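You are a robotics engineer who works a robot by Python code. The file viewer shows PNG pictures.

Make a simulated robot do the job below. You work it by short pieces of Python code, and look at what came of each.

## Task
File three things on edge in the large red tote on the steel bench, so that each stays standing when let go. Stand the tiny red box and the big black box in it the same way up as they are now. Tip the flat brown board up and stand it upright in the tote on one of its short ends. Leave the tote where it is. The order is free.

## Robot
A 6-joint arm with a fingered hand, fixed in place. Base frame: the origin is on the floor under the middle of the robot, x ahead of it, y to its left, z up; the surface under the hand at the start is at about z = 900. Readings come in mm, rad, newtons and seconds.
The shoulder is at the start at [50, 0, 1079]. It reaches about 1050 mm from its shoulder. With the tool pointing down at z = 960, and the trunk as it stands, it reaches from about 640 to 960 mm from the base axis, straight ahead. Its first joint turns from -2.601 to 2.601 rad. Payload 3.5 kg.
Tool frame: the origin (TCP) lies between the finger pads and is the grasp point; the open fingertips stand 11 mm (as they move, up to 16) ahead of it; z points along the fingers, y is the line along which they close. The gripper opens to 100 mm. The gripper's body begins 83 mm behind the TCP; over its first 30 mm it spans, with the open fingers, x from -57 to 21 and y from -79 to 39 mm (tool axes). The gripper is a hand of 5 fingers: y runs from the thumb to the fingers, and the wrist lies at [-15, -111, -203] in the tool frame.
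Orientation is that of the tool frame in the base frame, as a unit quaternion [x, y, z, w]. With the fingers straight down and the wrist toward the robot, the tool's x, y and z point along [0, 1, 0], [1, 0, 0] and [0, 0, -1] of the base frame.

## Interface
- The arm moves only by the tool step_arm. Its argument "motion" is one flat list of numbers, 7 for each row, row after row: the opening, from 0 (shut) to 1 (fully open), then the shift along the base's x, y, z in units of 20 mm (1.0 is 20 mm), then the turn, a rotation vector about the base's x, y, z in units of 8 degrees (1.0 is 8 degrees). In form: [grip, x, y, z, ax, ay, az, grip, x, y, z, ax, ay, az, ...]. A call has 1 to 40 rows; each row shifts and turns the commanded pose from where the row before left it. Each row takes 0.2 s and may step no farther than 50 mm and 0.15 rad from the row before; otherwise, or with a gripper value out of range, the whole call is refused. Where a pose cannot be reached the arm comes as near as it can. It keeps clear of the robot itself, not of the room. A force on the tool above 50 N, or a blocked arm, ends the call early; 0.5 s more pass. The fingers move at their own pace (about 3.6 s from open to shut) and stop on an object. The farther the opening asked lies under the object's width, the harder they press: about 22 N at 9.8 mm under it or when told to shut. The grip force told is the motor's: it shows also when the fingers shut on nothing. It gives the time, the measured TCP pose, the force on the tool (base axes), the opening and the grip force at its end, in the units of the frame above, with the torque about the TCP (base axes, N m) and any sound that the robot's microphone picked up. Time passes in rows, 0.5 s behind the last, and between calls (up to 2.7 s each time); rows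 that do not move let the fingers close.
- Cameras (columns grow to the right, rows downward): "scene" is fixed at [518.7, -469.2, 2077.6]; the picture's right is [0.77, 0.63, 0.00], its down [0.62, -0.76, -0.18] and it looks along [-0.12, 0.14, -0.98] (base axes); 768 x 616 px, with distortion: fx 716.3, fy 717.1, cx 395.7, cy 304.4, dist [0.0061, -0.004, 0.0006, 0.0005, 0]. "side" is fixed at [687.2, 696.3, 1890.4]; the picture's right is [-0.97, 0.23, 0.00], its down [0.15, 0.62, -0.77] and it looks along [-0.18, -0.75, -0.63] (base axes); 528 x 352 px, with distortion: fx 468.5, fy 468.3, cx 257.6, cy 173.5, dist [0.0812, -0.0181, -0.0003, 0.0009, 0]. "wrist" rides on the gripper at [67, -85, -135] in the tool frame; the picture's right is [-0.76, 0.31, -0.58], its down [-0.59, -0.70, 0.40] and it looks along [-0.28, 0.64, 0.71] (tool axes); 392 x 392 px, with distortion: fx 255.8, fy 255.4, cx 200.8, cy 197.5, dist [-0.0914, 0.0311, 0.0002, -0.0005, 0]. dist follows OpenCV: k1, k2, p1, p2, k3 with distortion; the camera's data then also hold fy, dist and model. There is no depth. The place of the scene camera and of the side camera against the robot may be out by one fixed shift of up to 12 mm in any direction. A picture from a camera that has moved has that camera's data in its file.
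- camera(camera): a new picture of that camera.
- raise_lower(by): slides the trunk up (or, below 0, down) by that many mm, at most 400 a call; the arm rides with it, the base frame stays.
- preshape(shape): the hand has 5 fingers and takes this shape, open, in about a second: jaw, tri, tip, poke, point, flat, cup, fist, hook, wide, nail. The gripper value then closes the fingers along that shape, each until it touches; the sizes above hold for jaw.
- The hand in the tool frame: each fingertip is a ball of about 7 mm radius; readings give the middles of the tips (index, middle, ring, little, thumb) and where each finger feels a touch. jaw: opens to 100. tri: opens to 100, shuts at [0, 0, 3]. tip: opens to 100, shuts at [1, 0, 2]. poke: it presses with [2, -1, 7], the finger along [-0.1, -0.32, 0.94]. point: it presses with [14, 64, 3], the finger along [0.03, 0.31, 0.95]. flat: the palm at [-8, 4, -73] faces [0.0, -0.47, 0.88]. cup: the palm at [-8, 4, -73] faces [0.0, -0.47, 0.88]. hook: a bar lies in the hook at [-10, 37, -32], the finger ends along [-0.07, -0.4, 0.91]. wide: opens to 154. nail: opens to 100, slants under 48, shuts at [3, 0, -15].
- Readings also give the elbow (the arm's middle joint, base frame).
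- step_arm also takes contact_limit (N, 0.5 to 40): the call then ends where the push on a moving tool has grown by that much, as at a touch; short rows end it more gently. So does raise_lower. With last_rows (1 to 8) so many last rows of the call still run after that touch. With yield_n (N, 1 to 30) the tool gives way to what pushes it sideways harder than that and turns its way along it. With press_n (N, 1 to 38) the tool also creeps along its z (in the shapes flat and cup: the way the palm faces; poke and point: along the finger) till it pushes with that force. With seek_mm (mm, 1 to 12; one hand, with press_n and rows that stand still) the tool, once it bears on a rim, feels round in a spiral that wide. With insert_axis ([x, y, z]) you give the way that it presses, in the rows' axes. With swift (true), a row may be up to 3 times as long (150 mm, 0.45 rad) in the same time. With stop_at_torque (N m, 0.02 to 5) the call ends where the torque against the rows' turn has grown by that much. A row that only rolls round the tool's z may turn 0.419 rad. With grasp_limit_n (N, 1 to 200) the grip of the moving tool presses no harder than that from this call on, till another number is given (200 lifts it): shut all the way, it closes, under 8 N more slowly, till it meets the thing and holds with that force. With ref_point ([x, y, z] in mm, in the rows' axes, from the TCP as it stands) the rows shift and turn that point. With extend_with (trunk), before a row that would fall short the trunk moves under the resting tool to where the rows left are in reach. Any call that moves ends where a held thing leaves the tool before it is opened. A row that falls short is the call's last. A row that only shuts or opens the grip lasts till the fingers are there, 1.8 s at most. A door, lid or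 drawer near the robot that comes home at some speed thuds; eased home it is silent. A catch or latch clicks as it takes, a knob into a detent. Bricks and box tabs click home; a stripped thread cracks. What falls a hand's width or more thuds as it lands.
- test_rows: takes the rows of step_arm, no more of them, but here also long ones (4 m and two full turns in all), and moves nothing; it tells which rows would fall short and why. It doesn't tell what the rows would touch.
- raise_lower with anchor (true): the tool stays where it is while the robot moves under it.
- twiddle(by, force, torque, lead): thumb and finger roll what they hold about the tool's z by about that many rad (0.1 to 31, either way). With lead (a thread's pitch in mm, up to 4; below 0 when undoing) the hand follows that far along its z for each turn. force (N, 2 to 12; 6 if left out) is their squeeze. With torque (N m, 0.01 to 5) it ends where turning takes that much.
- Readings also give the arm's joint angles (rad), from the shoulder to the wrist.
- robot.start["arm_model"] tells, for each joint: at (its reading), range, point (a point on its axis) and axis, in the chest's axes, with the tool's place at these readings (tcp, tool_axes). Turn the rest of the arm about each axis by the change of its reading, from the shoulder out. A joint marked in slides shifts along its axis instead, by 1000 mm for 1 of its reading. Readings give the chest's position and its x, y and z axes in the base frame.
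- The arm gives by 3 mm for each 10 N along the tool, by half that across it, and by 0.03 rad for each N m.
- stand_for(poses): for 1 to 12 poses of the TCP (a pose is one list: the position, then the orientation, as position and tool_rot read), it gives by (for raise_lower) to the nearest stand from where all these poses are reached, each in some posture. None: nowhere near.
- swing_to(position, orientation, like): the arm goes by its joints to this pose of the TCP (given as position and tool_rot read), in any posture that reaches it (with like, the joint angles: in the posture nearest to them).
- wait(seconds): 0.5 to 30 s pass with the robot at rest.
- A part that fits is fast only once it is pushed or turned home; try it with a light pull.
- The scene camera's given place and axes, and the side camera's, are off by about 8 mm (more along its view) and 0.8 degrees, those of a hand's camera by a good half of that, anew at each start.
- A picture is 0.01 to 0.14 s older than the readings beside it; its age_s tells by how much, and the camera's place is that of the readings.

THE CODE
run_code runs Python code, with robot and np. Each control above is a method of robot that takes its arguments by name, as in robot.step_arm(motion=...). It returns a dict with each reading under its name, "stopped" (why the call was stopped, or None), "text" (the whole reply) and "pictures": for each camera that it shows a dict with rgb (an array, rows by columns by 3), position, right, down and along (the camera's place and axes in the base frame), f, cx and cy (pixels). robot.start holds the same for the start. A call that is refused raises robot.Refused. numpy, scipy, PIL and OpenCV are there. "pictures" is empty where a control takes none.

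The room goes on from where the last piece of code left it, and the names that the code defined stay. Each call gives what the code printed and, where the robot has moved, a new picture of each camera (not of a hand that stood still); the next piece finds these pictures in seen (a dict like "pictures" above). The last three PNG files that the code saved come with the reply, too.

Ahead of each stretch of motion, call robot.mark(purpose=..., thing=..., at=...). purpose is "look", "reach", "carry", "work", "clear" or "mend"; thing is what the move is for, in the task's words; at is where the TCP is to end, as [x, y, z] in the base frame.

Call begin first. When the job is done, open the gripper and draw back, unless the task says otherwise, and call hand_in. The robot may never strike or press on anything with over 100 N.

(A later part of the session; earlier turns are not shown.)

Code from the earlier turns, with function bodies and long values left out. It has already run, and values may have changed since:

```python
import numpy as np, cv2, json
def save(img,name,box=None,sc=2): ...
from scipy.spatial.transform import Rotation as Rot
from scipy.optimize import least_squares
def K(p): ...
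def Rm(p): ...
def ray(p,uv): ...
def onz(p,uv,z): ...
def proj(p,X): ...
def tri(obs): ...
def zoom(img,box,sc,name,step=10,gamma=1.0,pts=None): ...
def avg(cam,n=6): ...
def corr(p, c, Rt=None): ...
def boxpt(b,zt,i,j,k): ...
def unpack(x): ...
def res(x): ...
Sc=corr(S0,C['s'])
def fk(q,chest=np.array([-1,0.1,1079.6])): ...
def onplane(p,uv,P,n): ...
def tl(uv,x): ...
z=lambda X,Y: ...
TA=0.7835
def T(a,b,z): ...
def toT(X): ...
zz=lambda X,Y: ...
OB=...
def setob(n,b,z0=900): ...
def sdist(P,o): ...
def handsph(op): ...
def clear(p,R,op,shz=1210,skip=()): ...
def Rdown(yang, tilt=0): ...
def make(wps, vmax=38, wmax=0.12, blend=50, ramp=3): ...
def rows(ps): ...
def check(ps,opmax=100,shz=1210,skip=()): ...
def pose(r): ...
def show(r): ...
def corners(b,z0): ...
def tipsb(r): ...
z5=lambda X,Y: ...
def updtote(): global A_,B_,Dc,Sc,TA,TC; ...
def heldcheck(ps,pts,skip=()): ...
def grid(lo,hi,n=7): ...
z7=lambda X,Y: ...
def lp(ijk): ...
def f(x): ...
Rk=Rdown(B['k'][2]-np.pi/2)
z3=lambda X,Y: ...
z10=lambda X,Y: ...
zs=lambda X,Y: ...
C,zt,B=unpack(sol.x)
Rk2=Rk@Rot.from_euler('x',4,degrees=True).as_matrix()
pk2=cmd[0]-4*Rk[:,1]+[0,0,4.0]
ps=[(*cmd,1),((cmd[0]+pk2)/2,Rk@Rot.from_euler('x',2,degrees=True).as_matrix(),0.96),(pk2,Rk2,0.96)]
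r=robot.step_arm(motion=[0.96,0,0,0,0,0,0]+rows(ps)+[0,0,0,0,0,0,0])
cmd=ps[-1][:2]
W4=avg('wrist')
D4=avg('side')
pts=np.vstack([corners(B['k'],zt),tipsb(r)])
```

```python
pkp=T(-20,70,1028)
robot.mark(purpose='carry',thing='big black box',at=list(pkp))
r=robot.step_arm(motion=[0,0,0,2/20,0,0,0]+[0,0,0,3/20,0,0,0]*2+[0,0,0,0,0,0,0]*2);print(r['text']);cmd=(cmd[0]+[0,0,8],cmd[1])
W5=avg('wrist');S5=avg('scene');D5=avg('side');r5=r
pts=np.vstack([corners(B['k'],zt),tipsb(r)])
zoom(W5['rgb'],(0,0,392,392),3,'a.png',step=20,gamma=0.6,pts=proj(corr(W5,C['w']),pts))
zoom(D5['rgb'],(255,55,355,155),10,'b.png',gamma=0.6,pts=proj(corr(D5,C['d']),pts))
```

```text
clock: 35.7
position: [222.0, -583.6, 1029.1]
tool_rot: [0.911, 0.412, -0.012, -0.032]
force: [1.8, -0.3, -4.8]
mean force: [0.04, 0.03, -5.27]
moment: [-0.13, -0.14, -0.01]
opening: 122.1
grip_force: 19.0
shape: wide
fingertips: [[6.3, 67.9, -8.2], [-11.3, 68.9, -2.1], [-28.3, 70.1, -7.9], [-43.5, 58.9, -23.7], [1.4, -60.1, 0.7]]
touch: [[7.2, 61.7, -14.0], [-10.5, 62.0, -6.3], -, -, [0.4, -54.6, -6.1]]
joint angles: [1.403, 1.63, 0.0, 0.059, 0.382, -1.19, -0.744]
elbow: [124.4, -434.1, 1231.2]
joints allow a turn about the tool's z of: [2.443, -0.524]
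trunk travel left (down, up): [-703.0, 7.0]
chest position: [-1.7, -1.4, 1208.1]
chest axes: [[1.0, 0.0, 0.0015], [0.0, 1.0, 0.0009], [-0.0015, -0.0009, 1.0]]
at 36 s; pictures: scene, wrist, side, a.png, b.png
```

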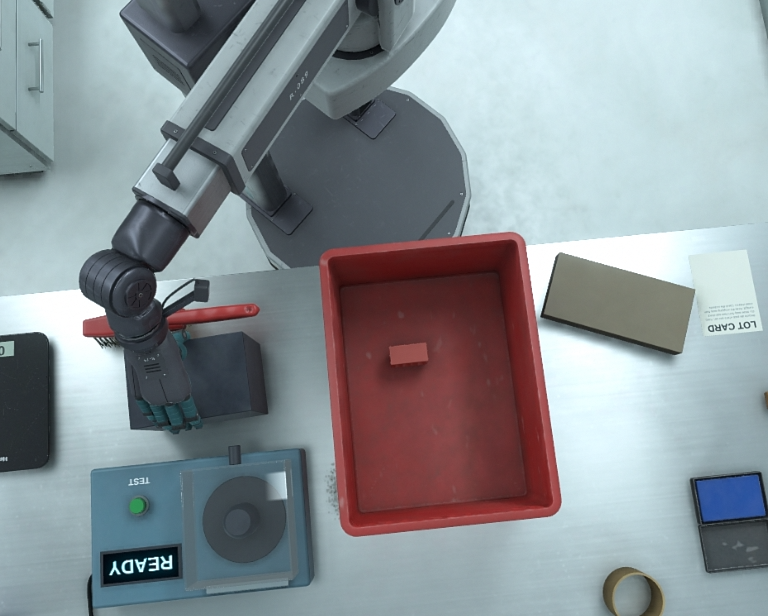

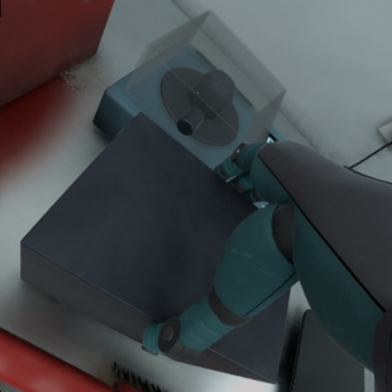

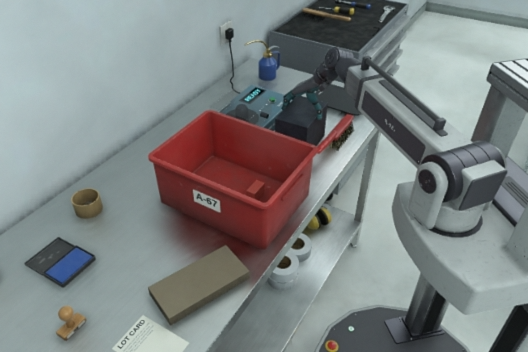

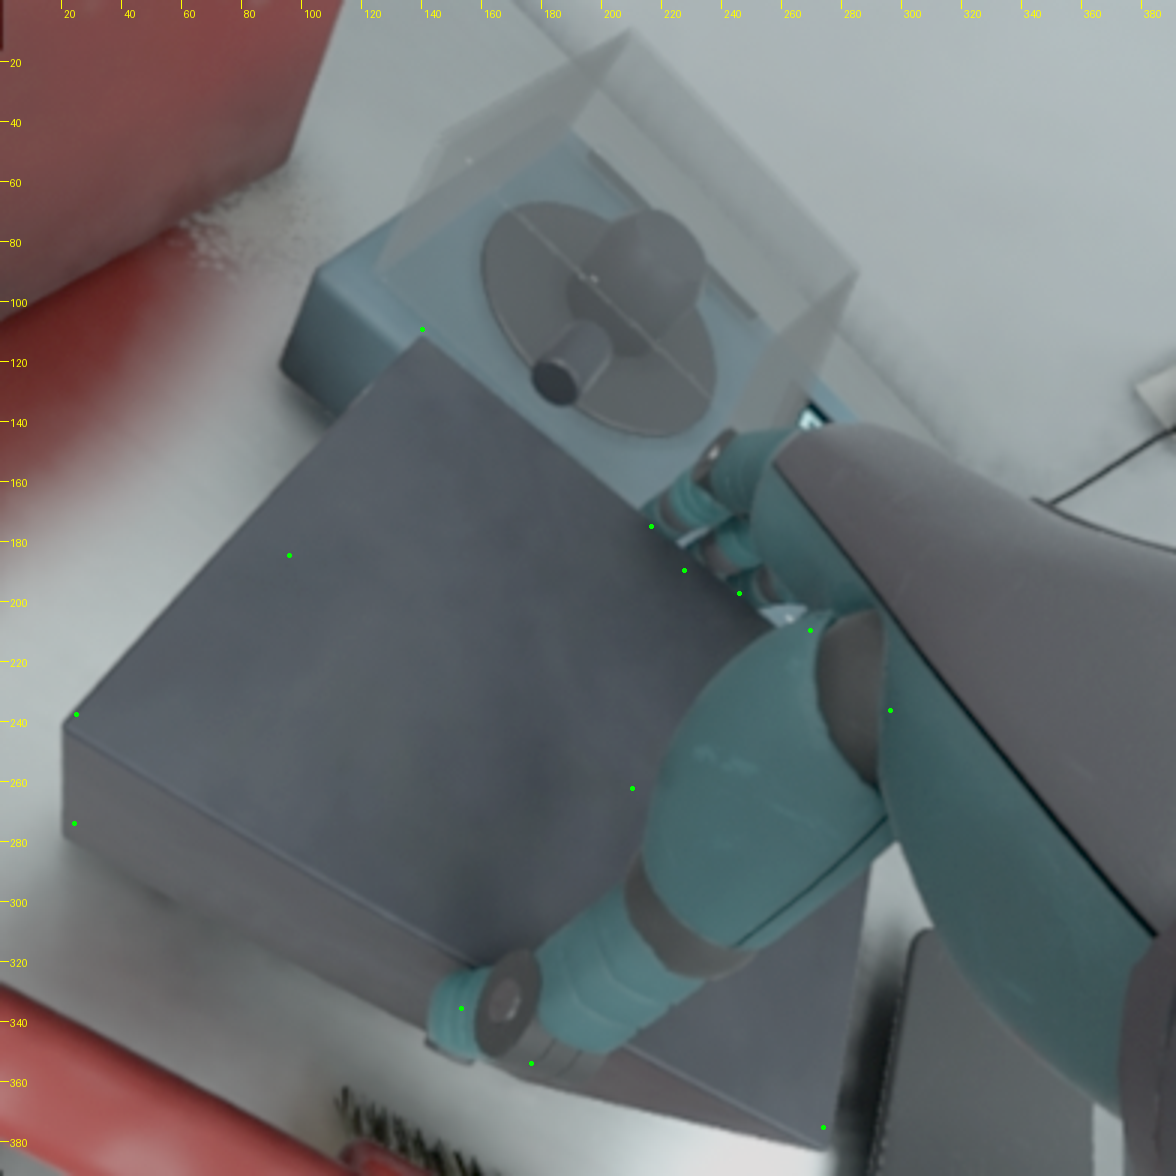

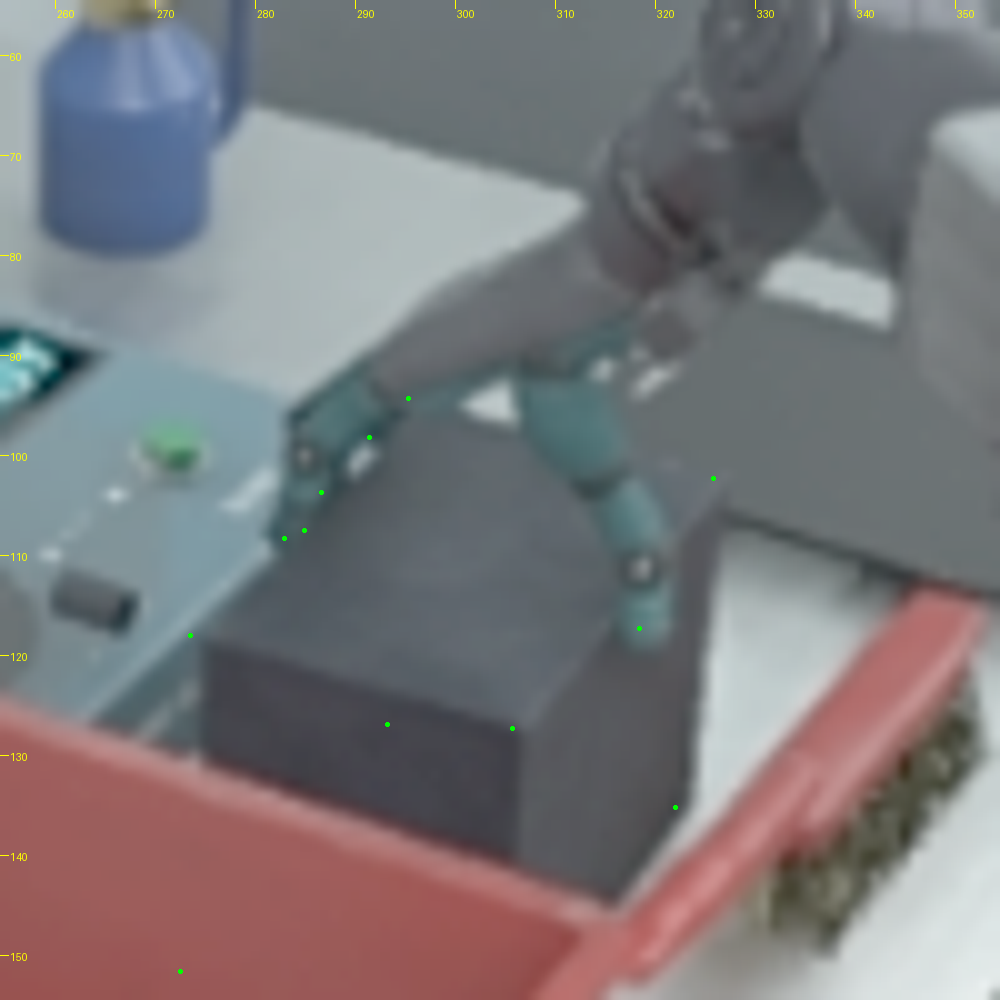

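```python
m=[]
for d in (3,5,7,8,7): m+=[0,0,0,d/20,0,0,0]
r=robot.step_arm(motion=m+[0]*14);print(r['text']);cmd=(cmd[0]+[0,0,30],cmd[1])
W5=avg('wrist');S5=avg('scene');D5=avg('side');r5=r
pts=np.vstack([corners(B['k'],zt+30),tipsb(r)])
zoom(W5['rgb'],(0,0,392,392),3,'a.png',step=20,gamma=0.6,pts=proj(corr(W5,C['w']),pts))
zoom(D5['rgb'],(255,55,355,155),10,'b.png',gamma=0.6,pts=proj(corr(D5,C['d']),pts))
```

```text
clock: 37.4
position: [220.9, -585.3, 1062.0]
tool_rot: [0.911, 0.412, -0.012, -0.034]
force: [-1.0, -0.8, -6.8]
mean force: [0.15, 0.19, -6.68]
moment: [0.0, 0.0, 0.01]
opening: 120.8
grip_force: 21.8
shape: wide
fingertips: [[6.3, 67.9, -8.2], [-10.7, 67.2, -2.6], [-27.4, 69.2, -7.8], [-42.9, 58.5, -23.6], [1.3, -59.6, 0.8]]
touch: [[5.7, 62.1, -13.4], [-11.0, 61.9, -5.7], [-28.1, 60.1, -13.9], -, [-0.4, -54.5, -4.7]]
joint angles: [1.403, 1.689, 0.0, 0.063, 0.37, -1.25, -0.717]
elbow: [124.7, -431.9, 1261.8]
joints allow a turn about the tool's z of: [2.443, -0.524]
trunk travel left (down, up): [-703.0, 7.0]
chest position: [-1.7, -1.6, 1208.1]
chest axes: [[1.0, 0.0, 0.0015], [0.0, 1.0, 0.001], [-0.0015, -0.001, 1.0]]
at 37 s; pictures: scene, wrist, side, a.png, b.png
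```

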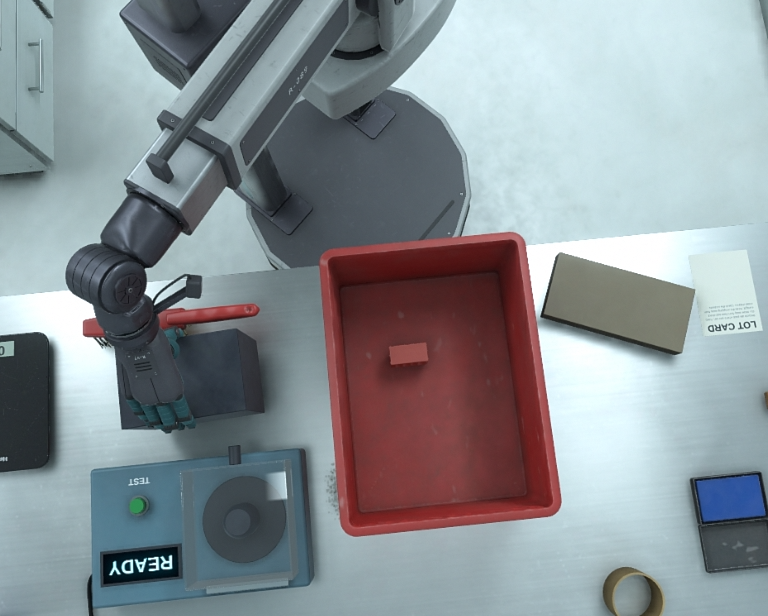

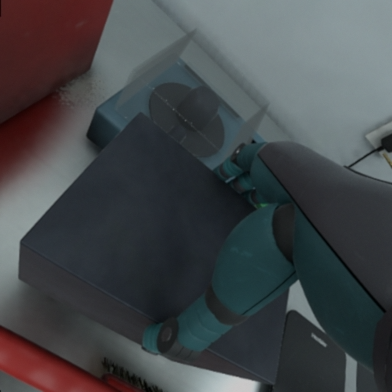

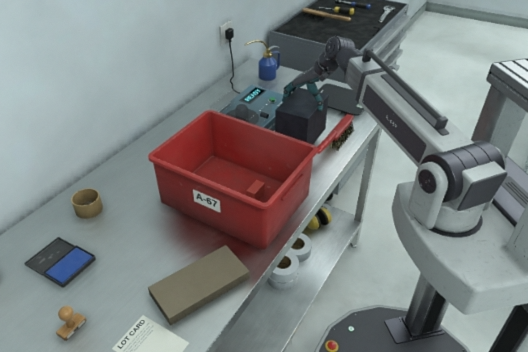

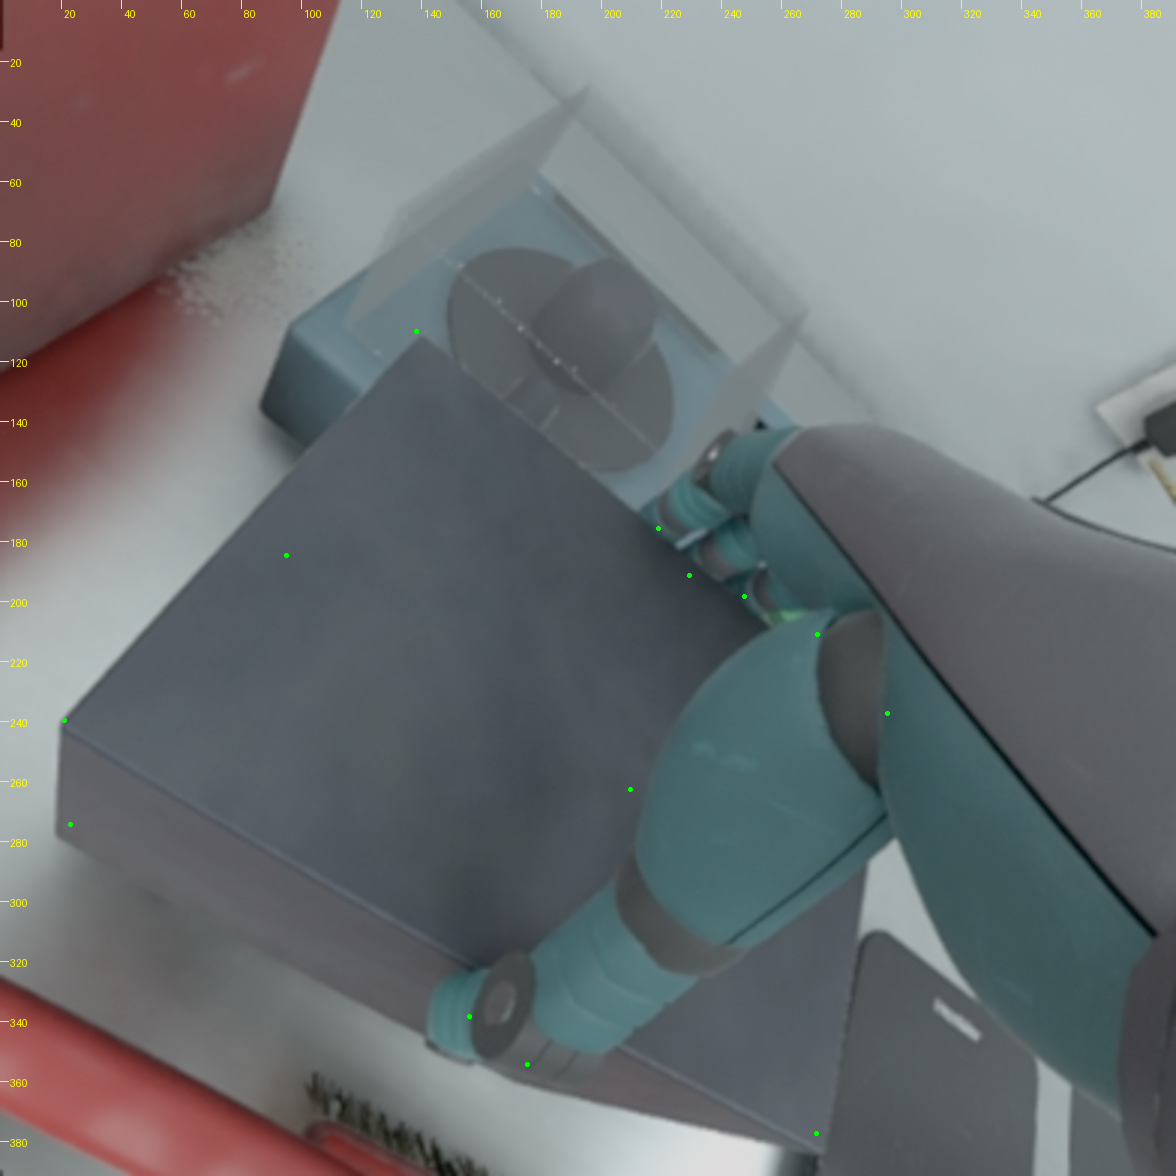

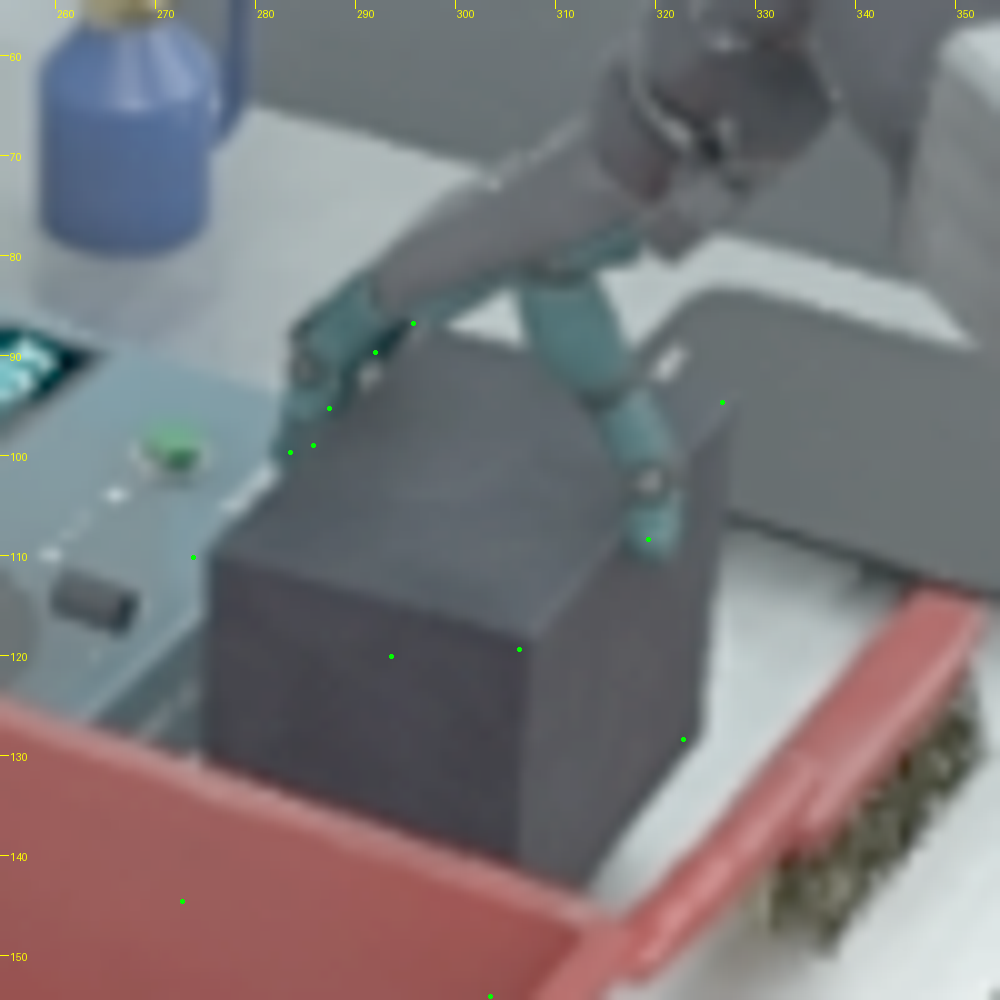

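```python
def fitbox(dims,obs,c0,R0_):
    h=np.array(dims)/2
    def f(x): return np.concatenate([proj(pc,c0+x[3:]+Rot.from_rotvec(x[:3]).apply(R0_@(h*np.array(k))))[0]-uv for pc,k,uv in obs])
    so=least_squares(f,np.zeros(6),x_scale='jac');print('res',np.round(so.fun,1),'rot',np.degrees(so.x[:3]))
    return c0+so.x[3:],Rot.from_rotvec(so.x[:3]).as_matrix()@R0_
w=corr(W5,C['w']);d=corr(D5,C['d']);sc_=corr(S5,C['s'])
z10b=lambda X,Y:(255+X/10-.5,55+Y/10-.5)
ck,Rkb=fitbox(B['k'][3:],[(w,(1,-1,1),z3(423,335)),(w,(1,1,1),z3(61,722)),(w,(1,1,-1),z3(55,835)),(w,(-1,1,1),z3(824,1154)),
 (d,(1,-1,1),z10b(208,552)),(d,(1,1,1),z10b(533,641)),(d,(-1,1,1),z10b(733,402)),(d,(-1,1,-1),z10b(703,738))],np.array([225,-588,1000.]),Rot.from_euler('z',B['k'][2]).as_matrix())
p,R=pose(r5);print(ck,p,cmd[0],np.degrees(Rot.from_matrix(R@cmd[1].T).as_rotvec()))
print('red',[toT(onz(sc_,uv,950)) for uv in [(388.5,346),(427,343),(428,361),(390,364)]])
cl=R.T@(ck-p);Rl=R.T@Rkb;print(cl)
Rt=Rot.from_euler('z',TA).as_matrix()@Rl.T
pkp=T(-18,70,906+69.2)-Rt@cl;print(pkp)
ps=make([(*cmd,0),(np.r_[cmd[0][:2],1262],cmd[1],0),(np.r_[pkp[:2],1262],Rt,0),(pkp+[0,0,10],Rt,0)],vmax=25,blend=45,ramp=4)
check([(a,b,1.25) for a,b,c in ps],shz=1208,skip=('k',))
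setob('tester',[330,-740,TA,340,220,135])
heldcheck(ps,grid(-B['k'][3:]/2,B['k'][3:]/2,13)@Rl.T+cl,skip=('k',))
print(robot.test_rows(motion=rows(ps))['text'])
```

```text
res [-0.   0.1 -0.   0.2 -0.  -0.  -0.   0.1 -0.8 -0.  -0.8 -0.4  0.  -0.5
 -0.2  0.2] rot [ 1.458  0.597 -0.703]
[ 223.221 -587.391 1002.447] [ 220.9 -585.3 1062. ] [ 221.538 -582.737 1061.5  ] [ 0.341 -0.146  0.002]
red [array([-61.495, -68.576, 950.   ]), array([ -0.079, -67.319, 950.   ]), array([ -1.569, -38.621, 950.   ]), array([-61.892, -39.81 , 950.   ])]
[-0.402  7.39  59.173]
[ 536.531 -418.541 1034.653]
35 rows; min clear {'bench': 129, 'wl': 113, 'wr': 66, 'wn': 102, 'wf': 33, 'b': 251, 'r': 92} L 541 592 bend 61 89
held {'bench': 16, 'wl': 66, 'wr': 30, 'wn': 127, 'wf': 56, 'b': 169, 'r': 52, 'tester': 12}
every row is in reach
fingertips at the last pose, as now bent (base frame): [[590.0, -463.0, 1049.0], [577.0, -475.0, 1043.0], [566.0, -488.0, 1048.0], [549.0, -492.0, 1066.0], [494.0, -377.0, 1047.0]]
at 37 s; pictures: scene, wrist, side
```

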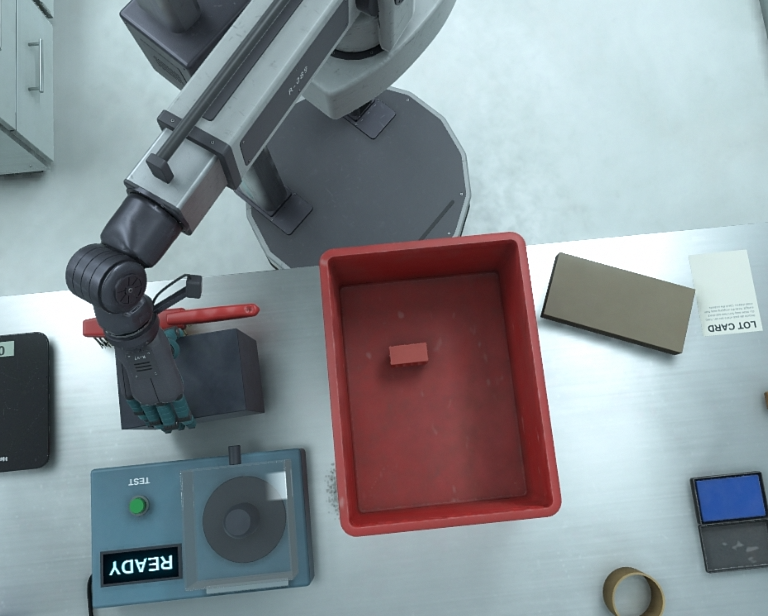

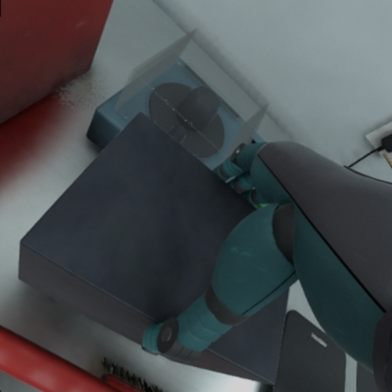

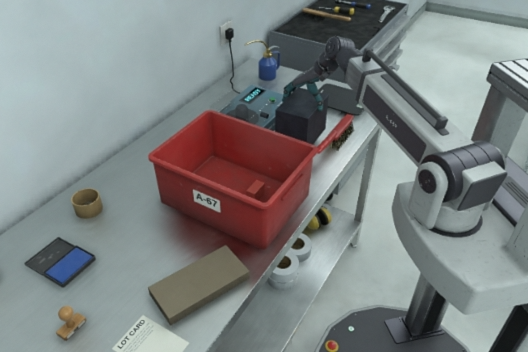

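```python
OB.pop('tester')
robot.mark(purpose='carry',thing='big black box',at=list(pkp))
r=robot.step_arm(motion=rows(ps));print(r['text']);cmd=ps[-1][:2]
if r['stopped'] is None and r['force'][2]<-4.5:
    r=robot.step_arm(motion=[0,0,0,-3/20,0,0,0]*6,contact_limit=6);print(r['text'])
```

```text
clock: 44.9
position: [536.9, -420.8, 1046.7]
tool_rot: [0.921, 0.388, -0.011, -0.021]
force: [0.3, -0.8, -7.3]
moment: [0.03, 0.01, 0.0]
opening: 121.6
grip_force: 22.0
shape: wide
fingertips: [[6.6, 68.8, -9.4], [-11.7, 67.6, -2.1], [-27.4, 69.2, -7.8], [-42.9, 58.5, -23.6], [1.1, -58.5, 1.3]]
touch: [[7.4, 61.9, -14.6], [-10.9, 62.9, -7.9], [-28.6, 61.8, -12.7], -, [-0.2, -53.8, -5.1]]
joint angles: [0.726, 1.655, 0.0, 0.063, -0.033, -1.056, 0.054]
elbow: [378.5, -291.4, 1245.8]
joints allow a turn about the tool's z of: [1.92, -1.047]
trunk travel left (down, up): [-703.0, 7.0]
chest position: [-0.7, -0.1, 1207.8]
chest axes: [[1.0, 0.0, 0.0006], [0.0, 1.0, 0.0005], [-0.0006, -0.0005, 1.0]]
clock: 46.6
position: [536.9, -419.3, 1034.6]
tool_rot: [0.921, 0.389, -0.015, -0.022]
force: [0.4, -0.4, -6.3]
moment: [0.07, 0.06, -0.01]
opening: 121.5
grip_force: 22.7
shape: wide
fingertips: [[6.6, 68.8, -9.4], [-10.5, 68.1, -2.9], [-27.4, 69.2, -7.8], [-42.9, 58.5, -23.6], [0.1, -59.1, 1.0]]
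touch: [[6.3, 63.4, -14.1], [-11.3, 63.4, -7.8], [-27.6, 62.4, -13.5], -, [0.8, -54.2, -4.7]]
joint angles: [0.721, 1.634, 0.0, 0.063, -0.044, -1.04, 0.059]
elbow: [380.9, -293.3, 1235.3]
joints allow a turn about the tool's z of: [1.92, -1.222]
trunk travel left (down, up): [-704.0, 6.0]
chest position: [-0.8, 0.0, 1207.7]
chest axes: [[1.0, 0.0, 0.0006], [0.0, 1.0, 0.0004], [-0.0006, -0.0004, 1.0]]
stopped in row 6: the force on the tool changed by as much as was asked; the commanded pose now lies on the row's line, as far along as the tool got
at 47 s; pictures: scene, wrist, side
```

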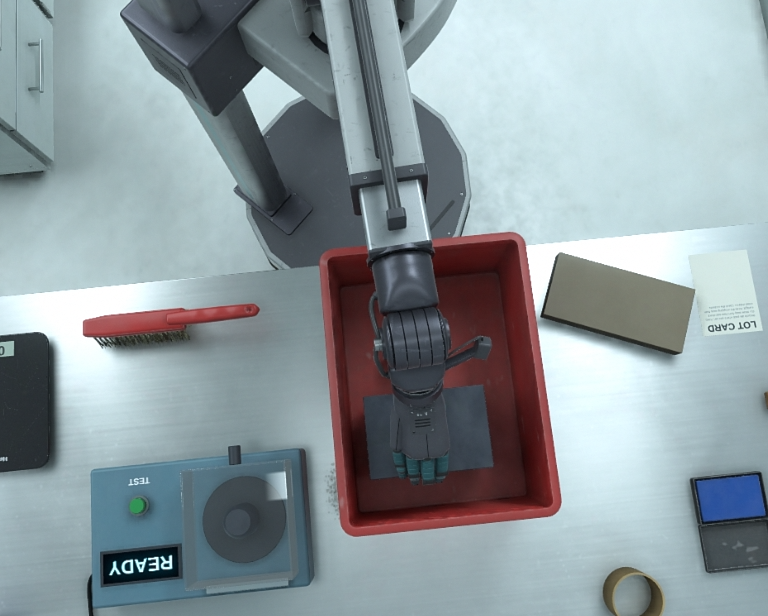

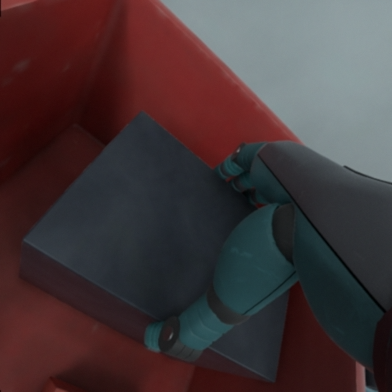

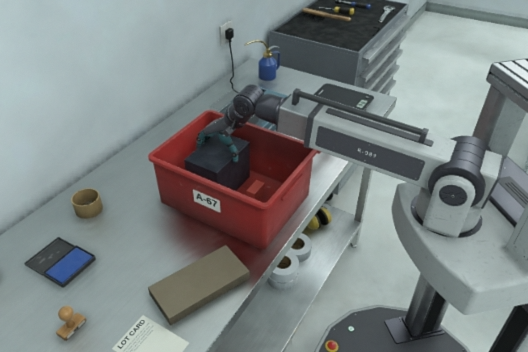

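```python
cmd=(np.r_[cmd[0][:2],1034.6],cmd[1])
r=robot.step_arm(motion=[0,0,0,-2/20,0,0,0]);print(r['position'],r['force']);cmd=(cmd[0]-[0,0,2],cmd[1])
setob('k',[*T(-18,70,0)[:2],TA,174,116,138],906)
ab=B['b'][2];ub=np.array([np.cos(ab),np.sin(ab),0]);wb=np.array([np.sin(ab),-np.cos(ab),0])
Rb=Rdown(ab-np.pi/2,np.radians(20))@Rot.from_euler('x',4,degrees=True).as_matrix()
pb=np.array([B['b'][0],B['b'][1],911.])+ub*(B['b'][3]/2-26)-7*wb
if r['force'][2]>-4.5:
    top=cmd[0]+[0,0,110]
    robot.mark(purpose='clear',thing='big black box',at=list(top))
    ps=make([(*cmd,0.95),(top,cmd[1],0.95)])
    r=robot.step_arm(motion=[0.95,0,0,0,0,0,0]+rows(ps));show(r);cmd=ps[-1][:2]
    ps=make([(*cmd,0.95),(T(220,-30,1143),Rb,0.97),(pb+[0,0,110],Rb,0.97),(pb+[0,0,50],Rb,0.97)])
    check(ps,opmax=154,shz=1208)
    t=robot.test_rows(motion=rows(ps));print(t['text'])
```

```text
[536.5, -419.8, 1034.2] [1.6, -0.3, -1.1]
{'stopped': None, 'clock': 51.7, 'position': [538.1, -417.9, 1142.1], 'tool_rot': [0.921, 0.388, -0.014, -0.021], 'force': [0.7, 0.1, -0.1], 'moment': [0.01, 0.0, 0.01], 'opening': 146.6, 'grip_force': 0.1, 'shape': 'wide', 'fingertips': [[6.0, 79.2, -17.3], [-11.4, 80.8, -12.8], [-28.2, 80.7, -15.8], [-46.1, 73.5, -38.8], [-0.5, -82.4, -11.4]], 'joint angles': [0.721, 1.827, 0.0, 0.08, -0.04, -1.232, 0.051], 'elbow': [385.3, -294.8, 1325.7], "joints allow a turn about the tool's z of": [1.745, -1.047], 'trunk travel left (down, up)': [-703.0, 7.0], 'chest position': [-1.1, 0.3, 1207.8]}
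17 rows; min clear {'bench': 46, 'wl': 43, 'wr': 98, 'wn': 113, 'wf': 56, 'b': 23, 'r': 186, 'k': 82} L 553 705 bend 71 99
every row is in reach
fingertips at the last pose, as now bent (base frame): [[772.0, -87.0, 969.0], [756.0, -94.0, 971.0], [743.0, -101.0, 979.0], [732.0, -99.0, 1008.0], [705.0, 60.0, 977.0]]
at 52 s; pictures: scene, wrist, side
```

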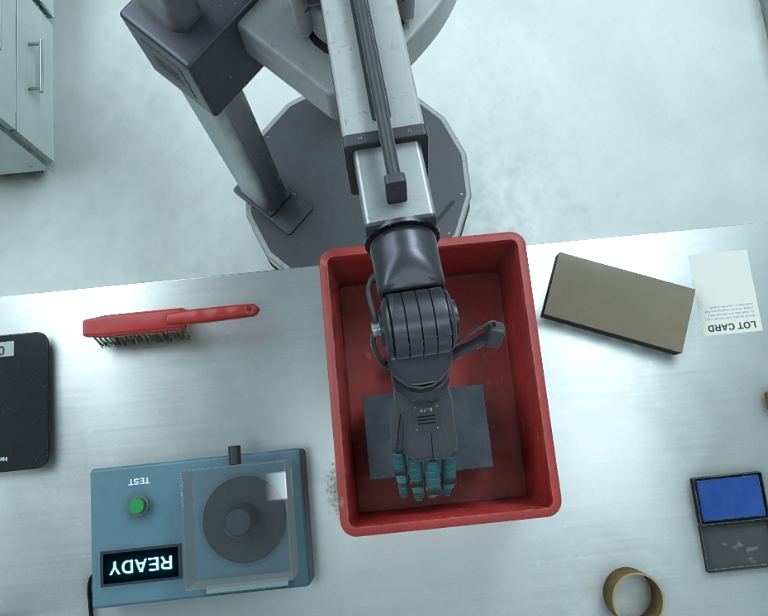

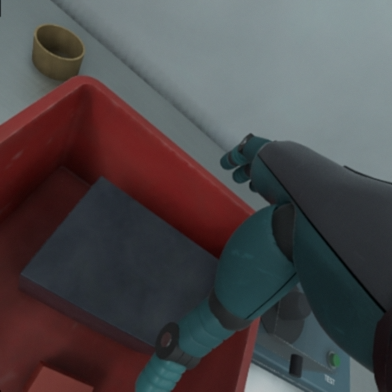

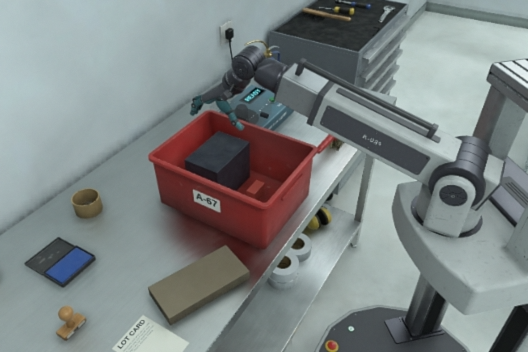

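```python
W6=avg('wrist');r6=r
robot.mark(purpose='reach',thing='flat brown board',at=list(pb))
r=robot.step_arm(motion=rows(ps));show(r);cmd=ps[-1][:2];print(cmd[0])
W7=avg('wrist');S7=avg('scene');D7=avg('side');r7=r
pts=np.vstack([corners(B['b'],zt),tipsb(r)])
zoom(W7['rgb'],(0,0,392,392),3,'a.png',step=20,gamma=0.7,pts=proj(corr(W7,C['w']),pts))
kk=[*T(-18,70,0)[:2],TA,*B['k'][3:]]
tp=np.array([T(a,b,906) for a in(-134.8,134.8) for b in np.linspace(-183.7,183.7,9)]+[T(a,b,1082) for a in(-137,137) for b in np.linspace(-187,187,9)])
zoom(S7['rgb'],(330,310,570,540),5,'b.png',gamma=0.6,pts=proj(Sc,np.vstack([corners(kk,906),tp])))
zoom(W6['rgb'],(0,60,280,392),4,'c.png',step=20,gamma=0.6,pts=proj(corr(W6,C['w']),np.vstack([corners(kk,906),tp[[12,13,14,15,16,17,31,32,33,34,35]]])))
```

```text
{'stopped': None, 'clock': 56.1, 'position': [731.6, -17.3, 959.7], 'tool_rot': [0.966, 0.19, -0.177, 0.002], 'force': [0.6, -0.5, 0.1], 'moment': [-0.01, -0.02, -0.02], 'opening': 149.6, 'grip_force': 0.1, 'shape': 'wide', 'fingertips': [[6.2, 80.6, -17.1], [-11.2, 80.8, -14.0], [-27.2, 81.4, -18.3], [-46.0, 73.3, -40.5], [-0.8, -83.5, -12.9]], 'joint angles': [-0.133, 1.504, 0.0, 0.225, -0.649, -1.653, 1.192], 'elbow': [648.7, 78.8, 1169.4], "joints allow a turn about the tool's z of": [0.524, -2.094], 'trunk travel left (down, up)': [-703.0, 7.0], 'chest position': [-0.1, 0.9, 1208.1]}
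[731.787 -15.603 961.   ]
at 56 s; pictures: scene, wrist, side, a.png, b.png, c.png
```

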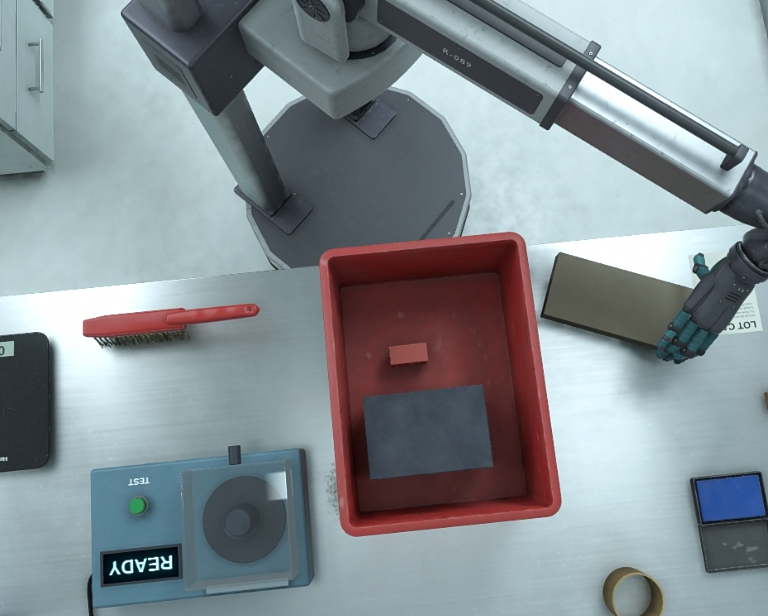

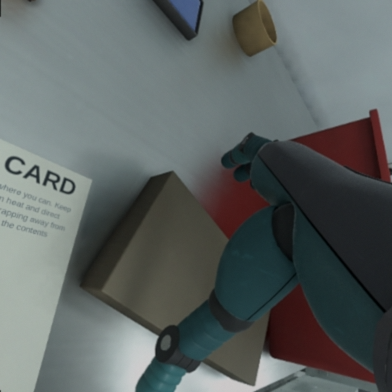

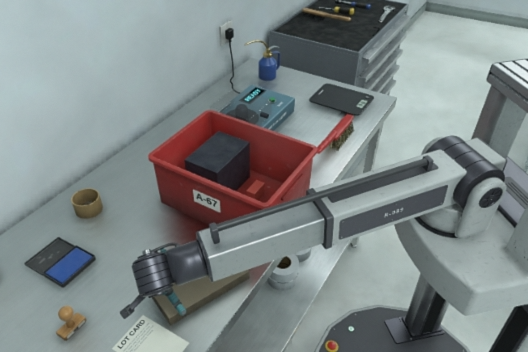

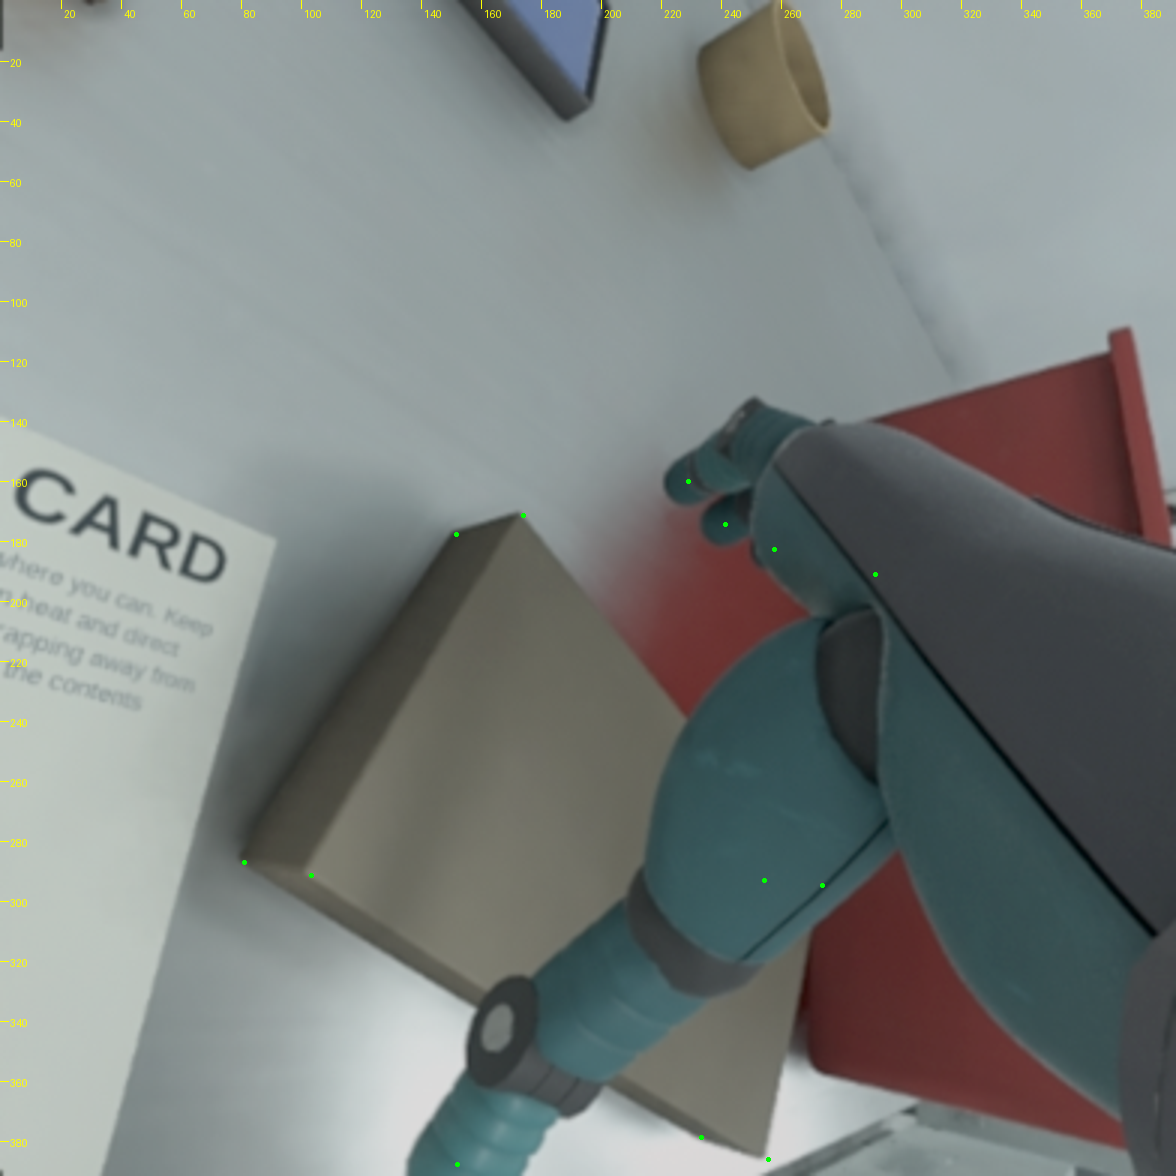

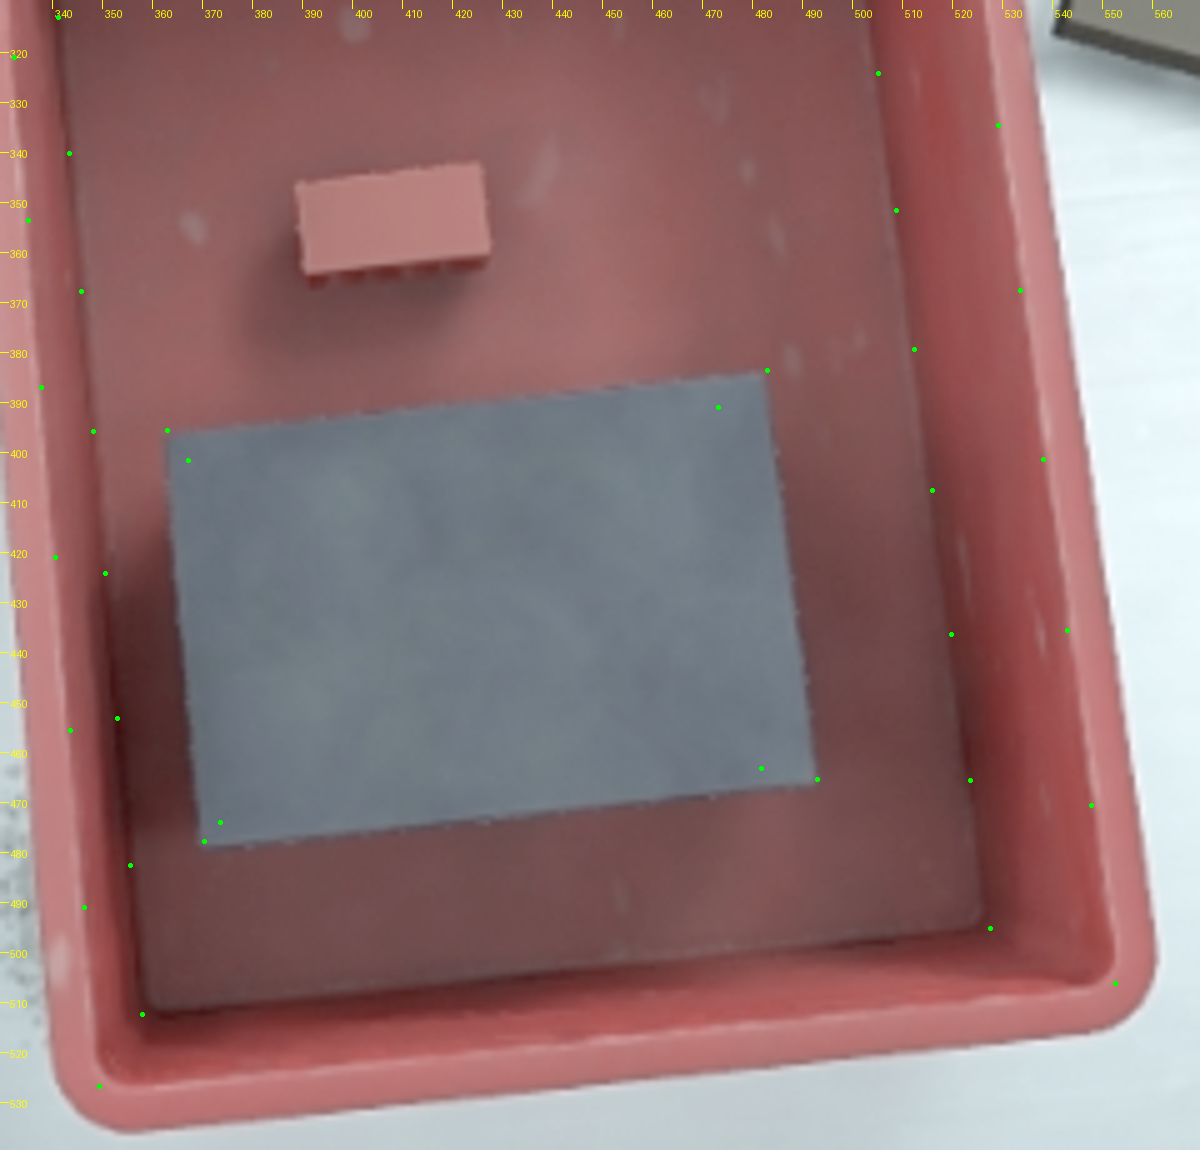

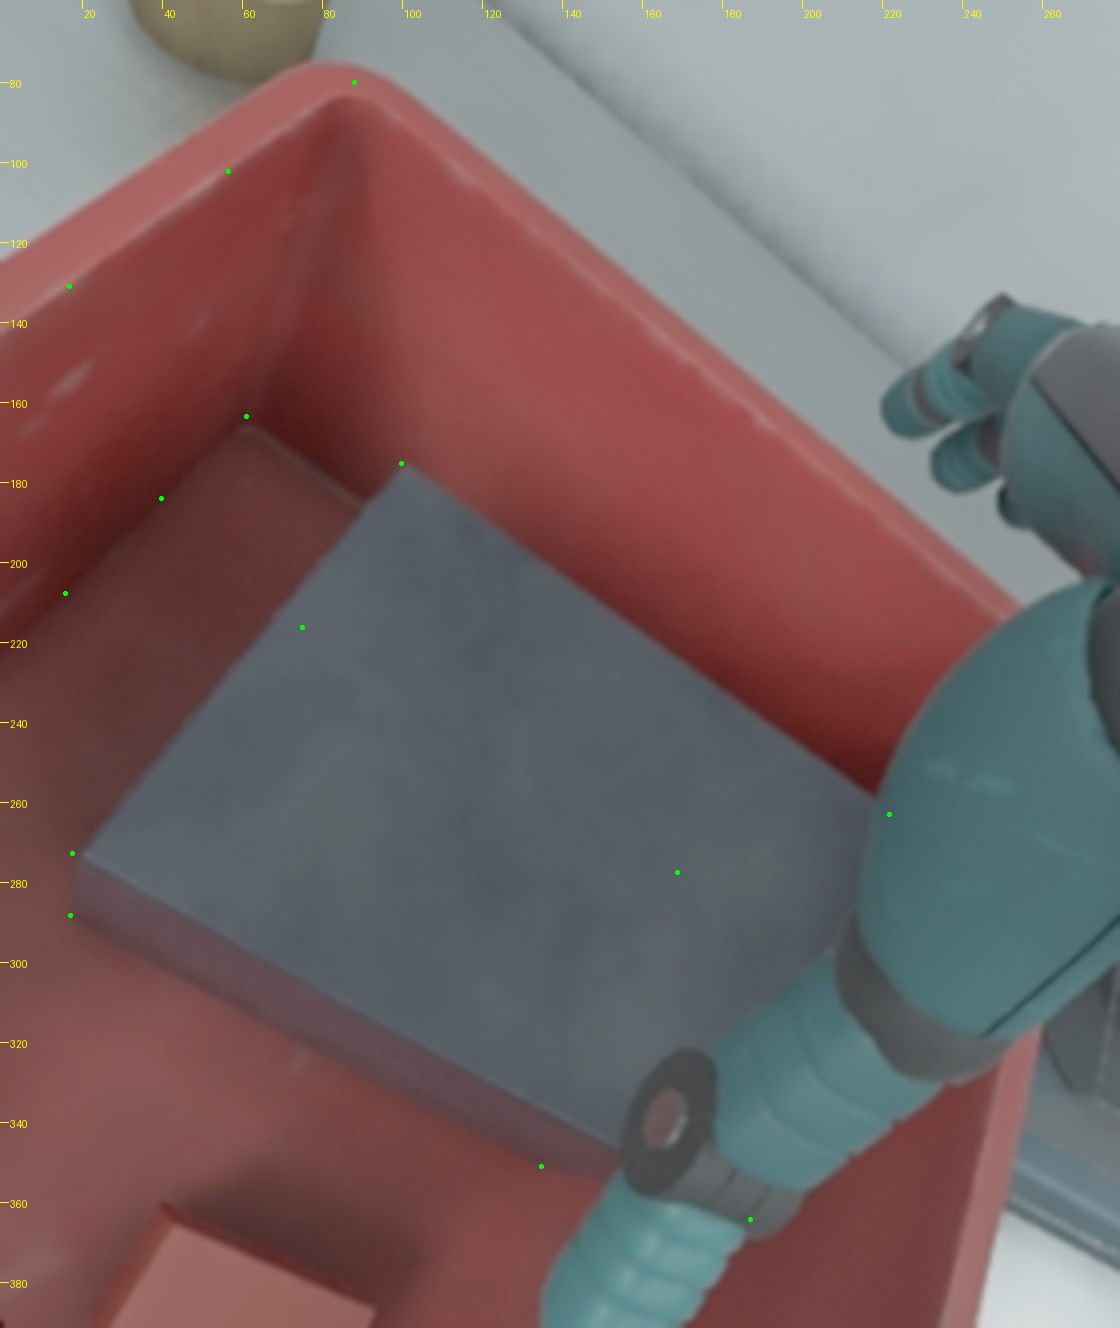

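```python
pb2=pb+[0,0,1.3]-0.5*wb
robot.mark(purpose='reach',thing='flat brown board',at=list(pb2))
ps=make([(*cmd,0.97),(pb2,Rb,0.91)],vmax=20)
r=robot.step_arm(motion=rows(ps)+[0,0,0,0,0,0,0]);print(r['text']);cmd=ps[-1][:2];print(cmd[0])
W8=avg('wrist');S8=avg('scene');D8=avg('side');r8=r
pts=np.vstack([corners(B['b'],zt),tipsb(r)]);print(tipsb(r))
zoom(W8['rgb'],(0,0,392,392),3,'a.png',step=20,gamma=0.7,pts=proj(corr(W8,C['w']),pts))
zoom(S8['rgb'],(520,230,760,390),5,'b.png',gamma=0.7,pts=proj(Sc,pts))
```

```text
clock: 59.3
position: [731.8, -19.0, 911.4]
tool_rot: [0.965, 0.192, -0.178, 0.005]
force: [0.3, -1.8, 1.7]
moment: [-0.22, -0.05, 0.14]
opening: 119.0
grip_force: 22.0
shape: wide
fingertips: [[5.6, 64.3, -6.6], [-10.7, 62.6, 0.1], [-28.3, 64.4, -3.7], [-43.2, 57.9, -24.3], [1.3, -57.9, 1.0]]
touch: [[7.8, 55.0, -26.2], [-11.2, 57.1, 0.2], [-27.9, 56.3, -12.7], -, [-0.1, -53.6, -5.9]]
joint angles: [-0.134, 1.436, 0.0, 0.229, -0.651, -1.595, 1.232]
elbow: [648.5, 81.6, 1129.5]
joints allow a turn about the tool's z of: [0.698, -2.094]
trunk travel left (down, up): [-703.0, 7.0]
chest position: [-0.1, 0.8, 1208.1]
chest axes: [[1.0, 0.0, 0.0004], [0.0, 1.0, -0.0007], [-0.0004, 0.0007, 1.0]]
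[731.59  -15.143 912.3  ]
[[762.834 -75.975 911.871]
 [745.846 -80.935 911.328]
 [732.628 -88.798 920.863]
 [724.39  -86.666 945.686]
 [711.017  35.029 913.414]]
at 59 s; pictures: scene, wrist, side, a.png, b.png
```

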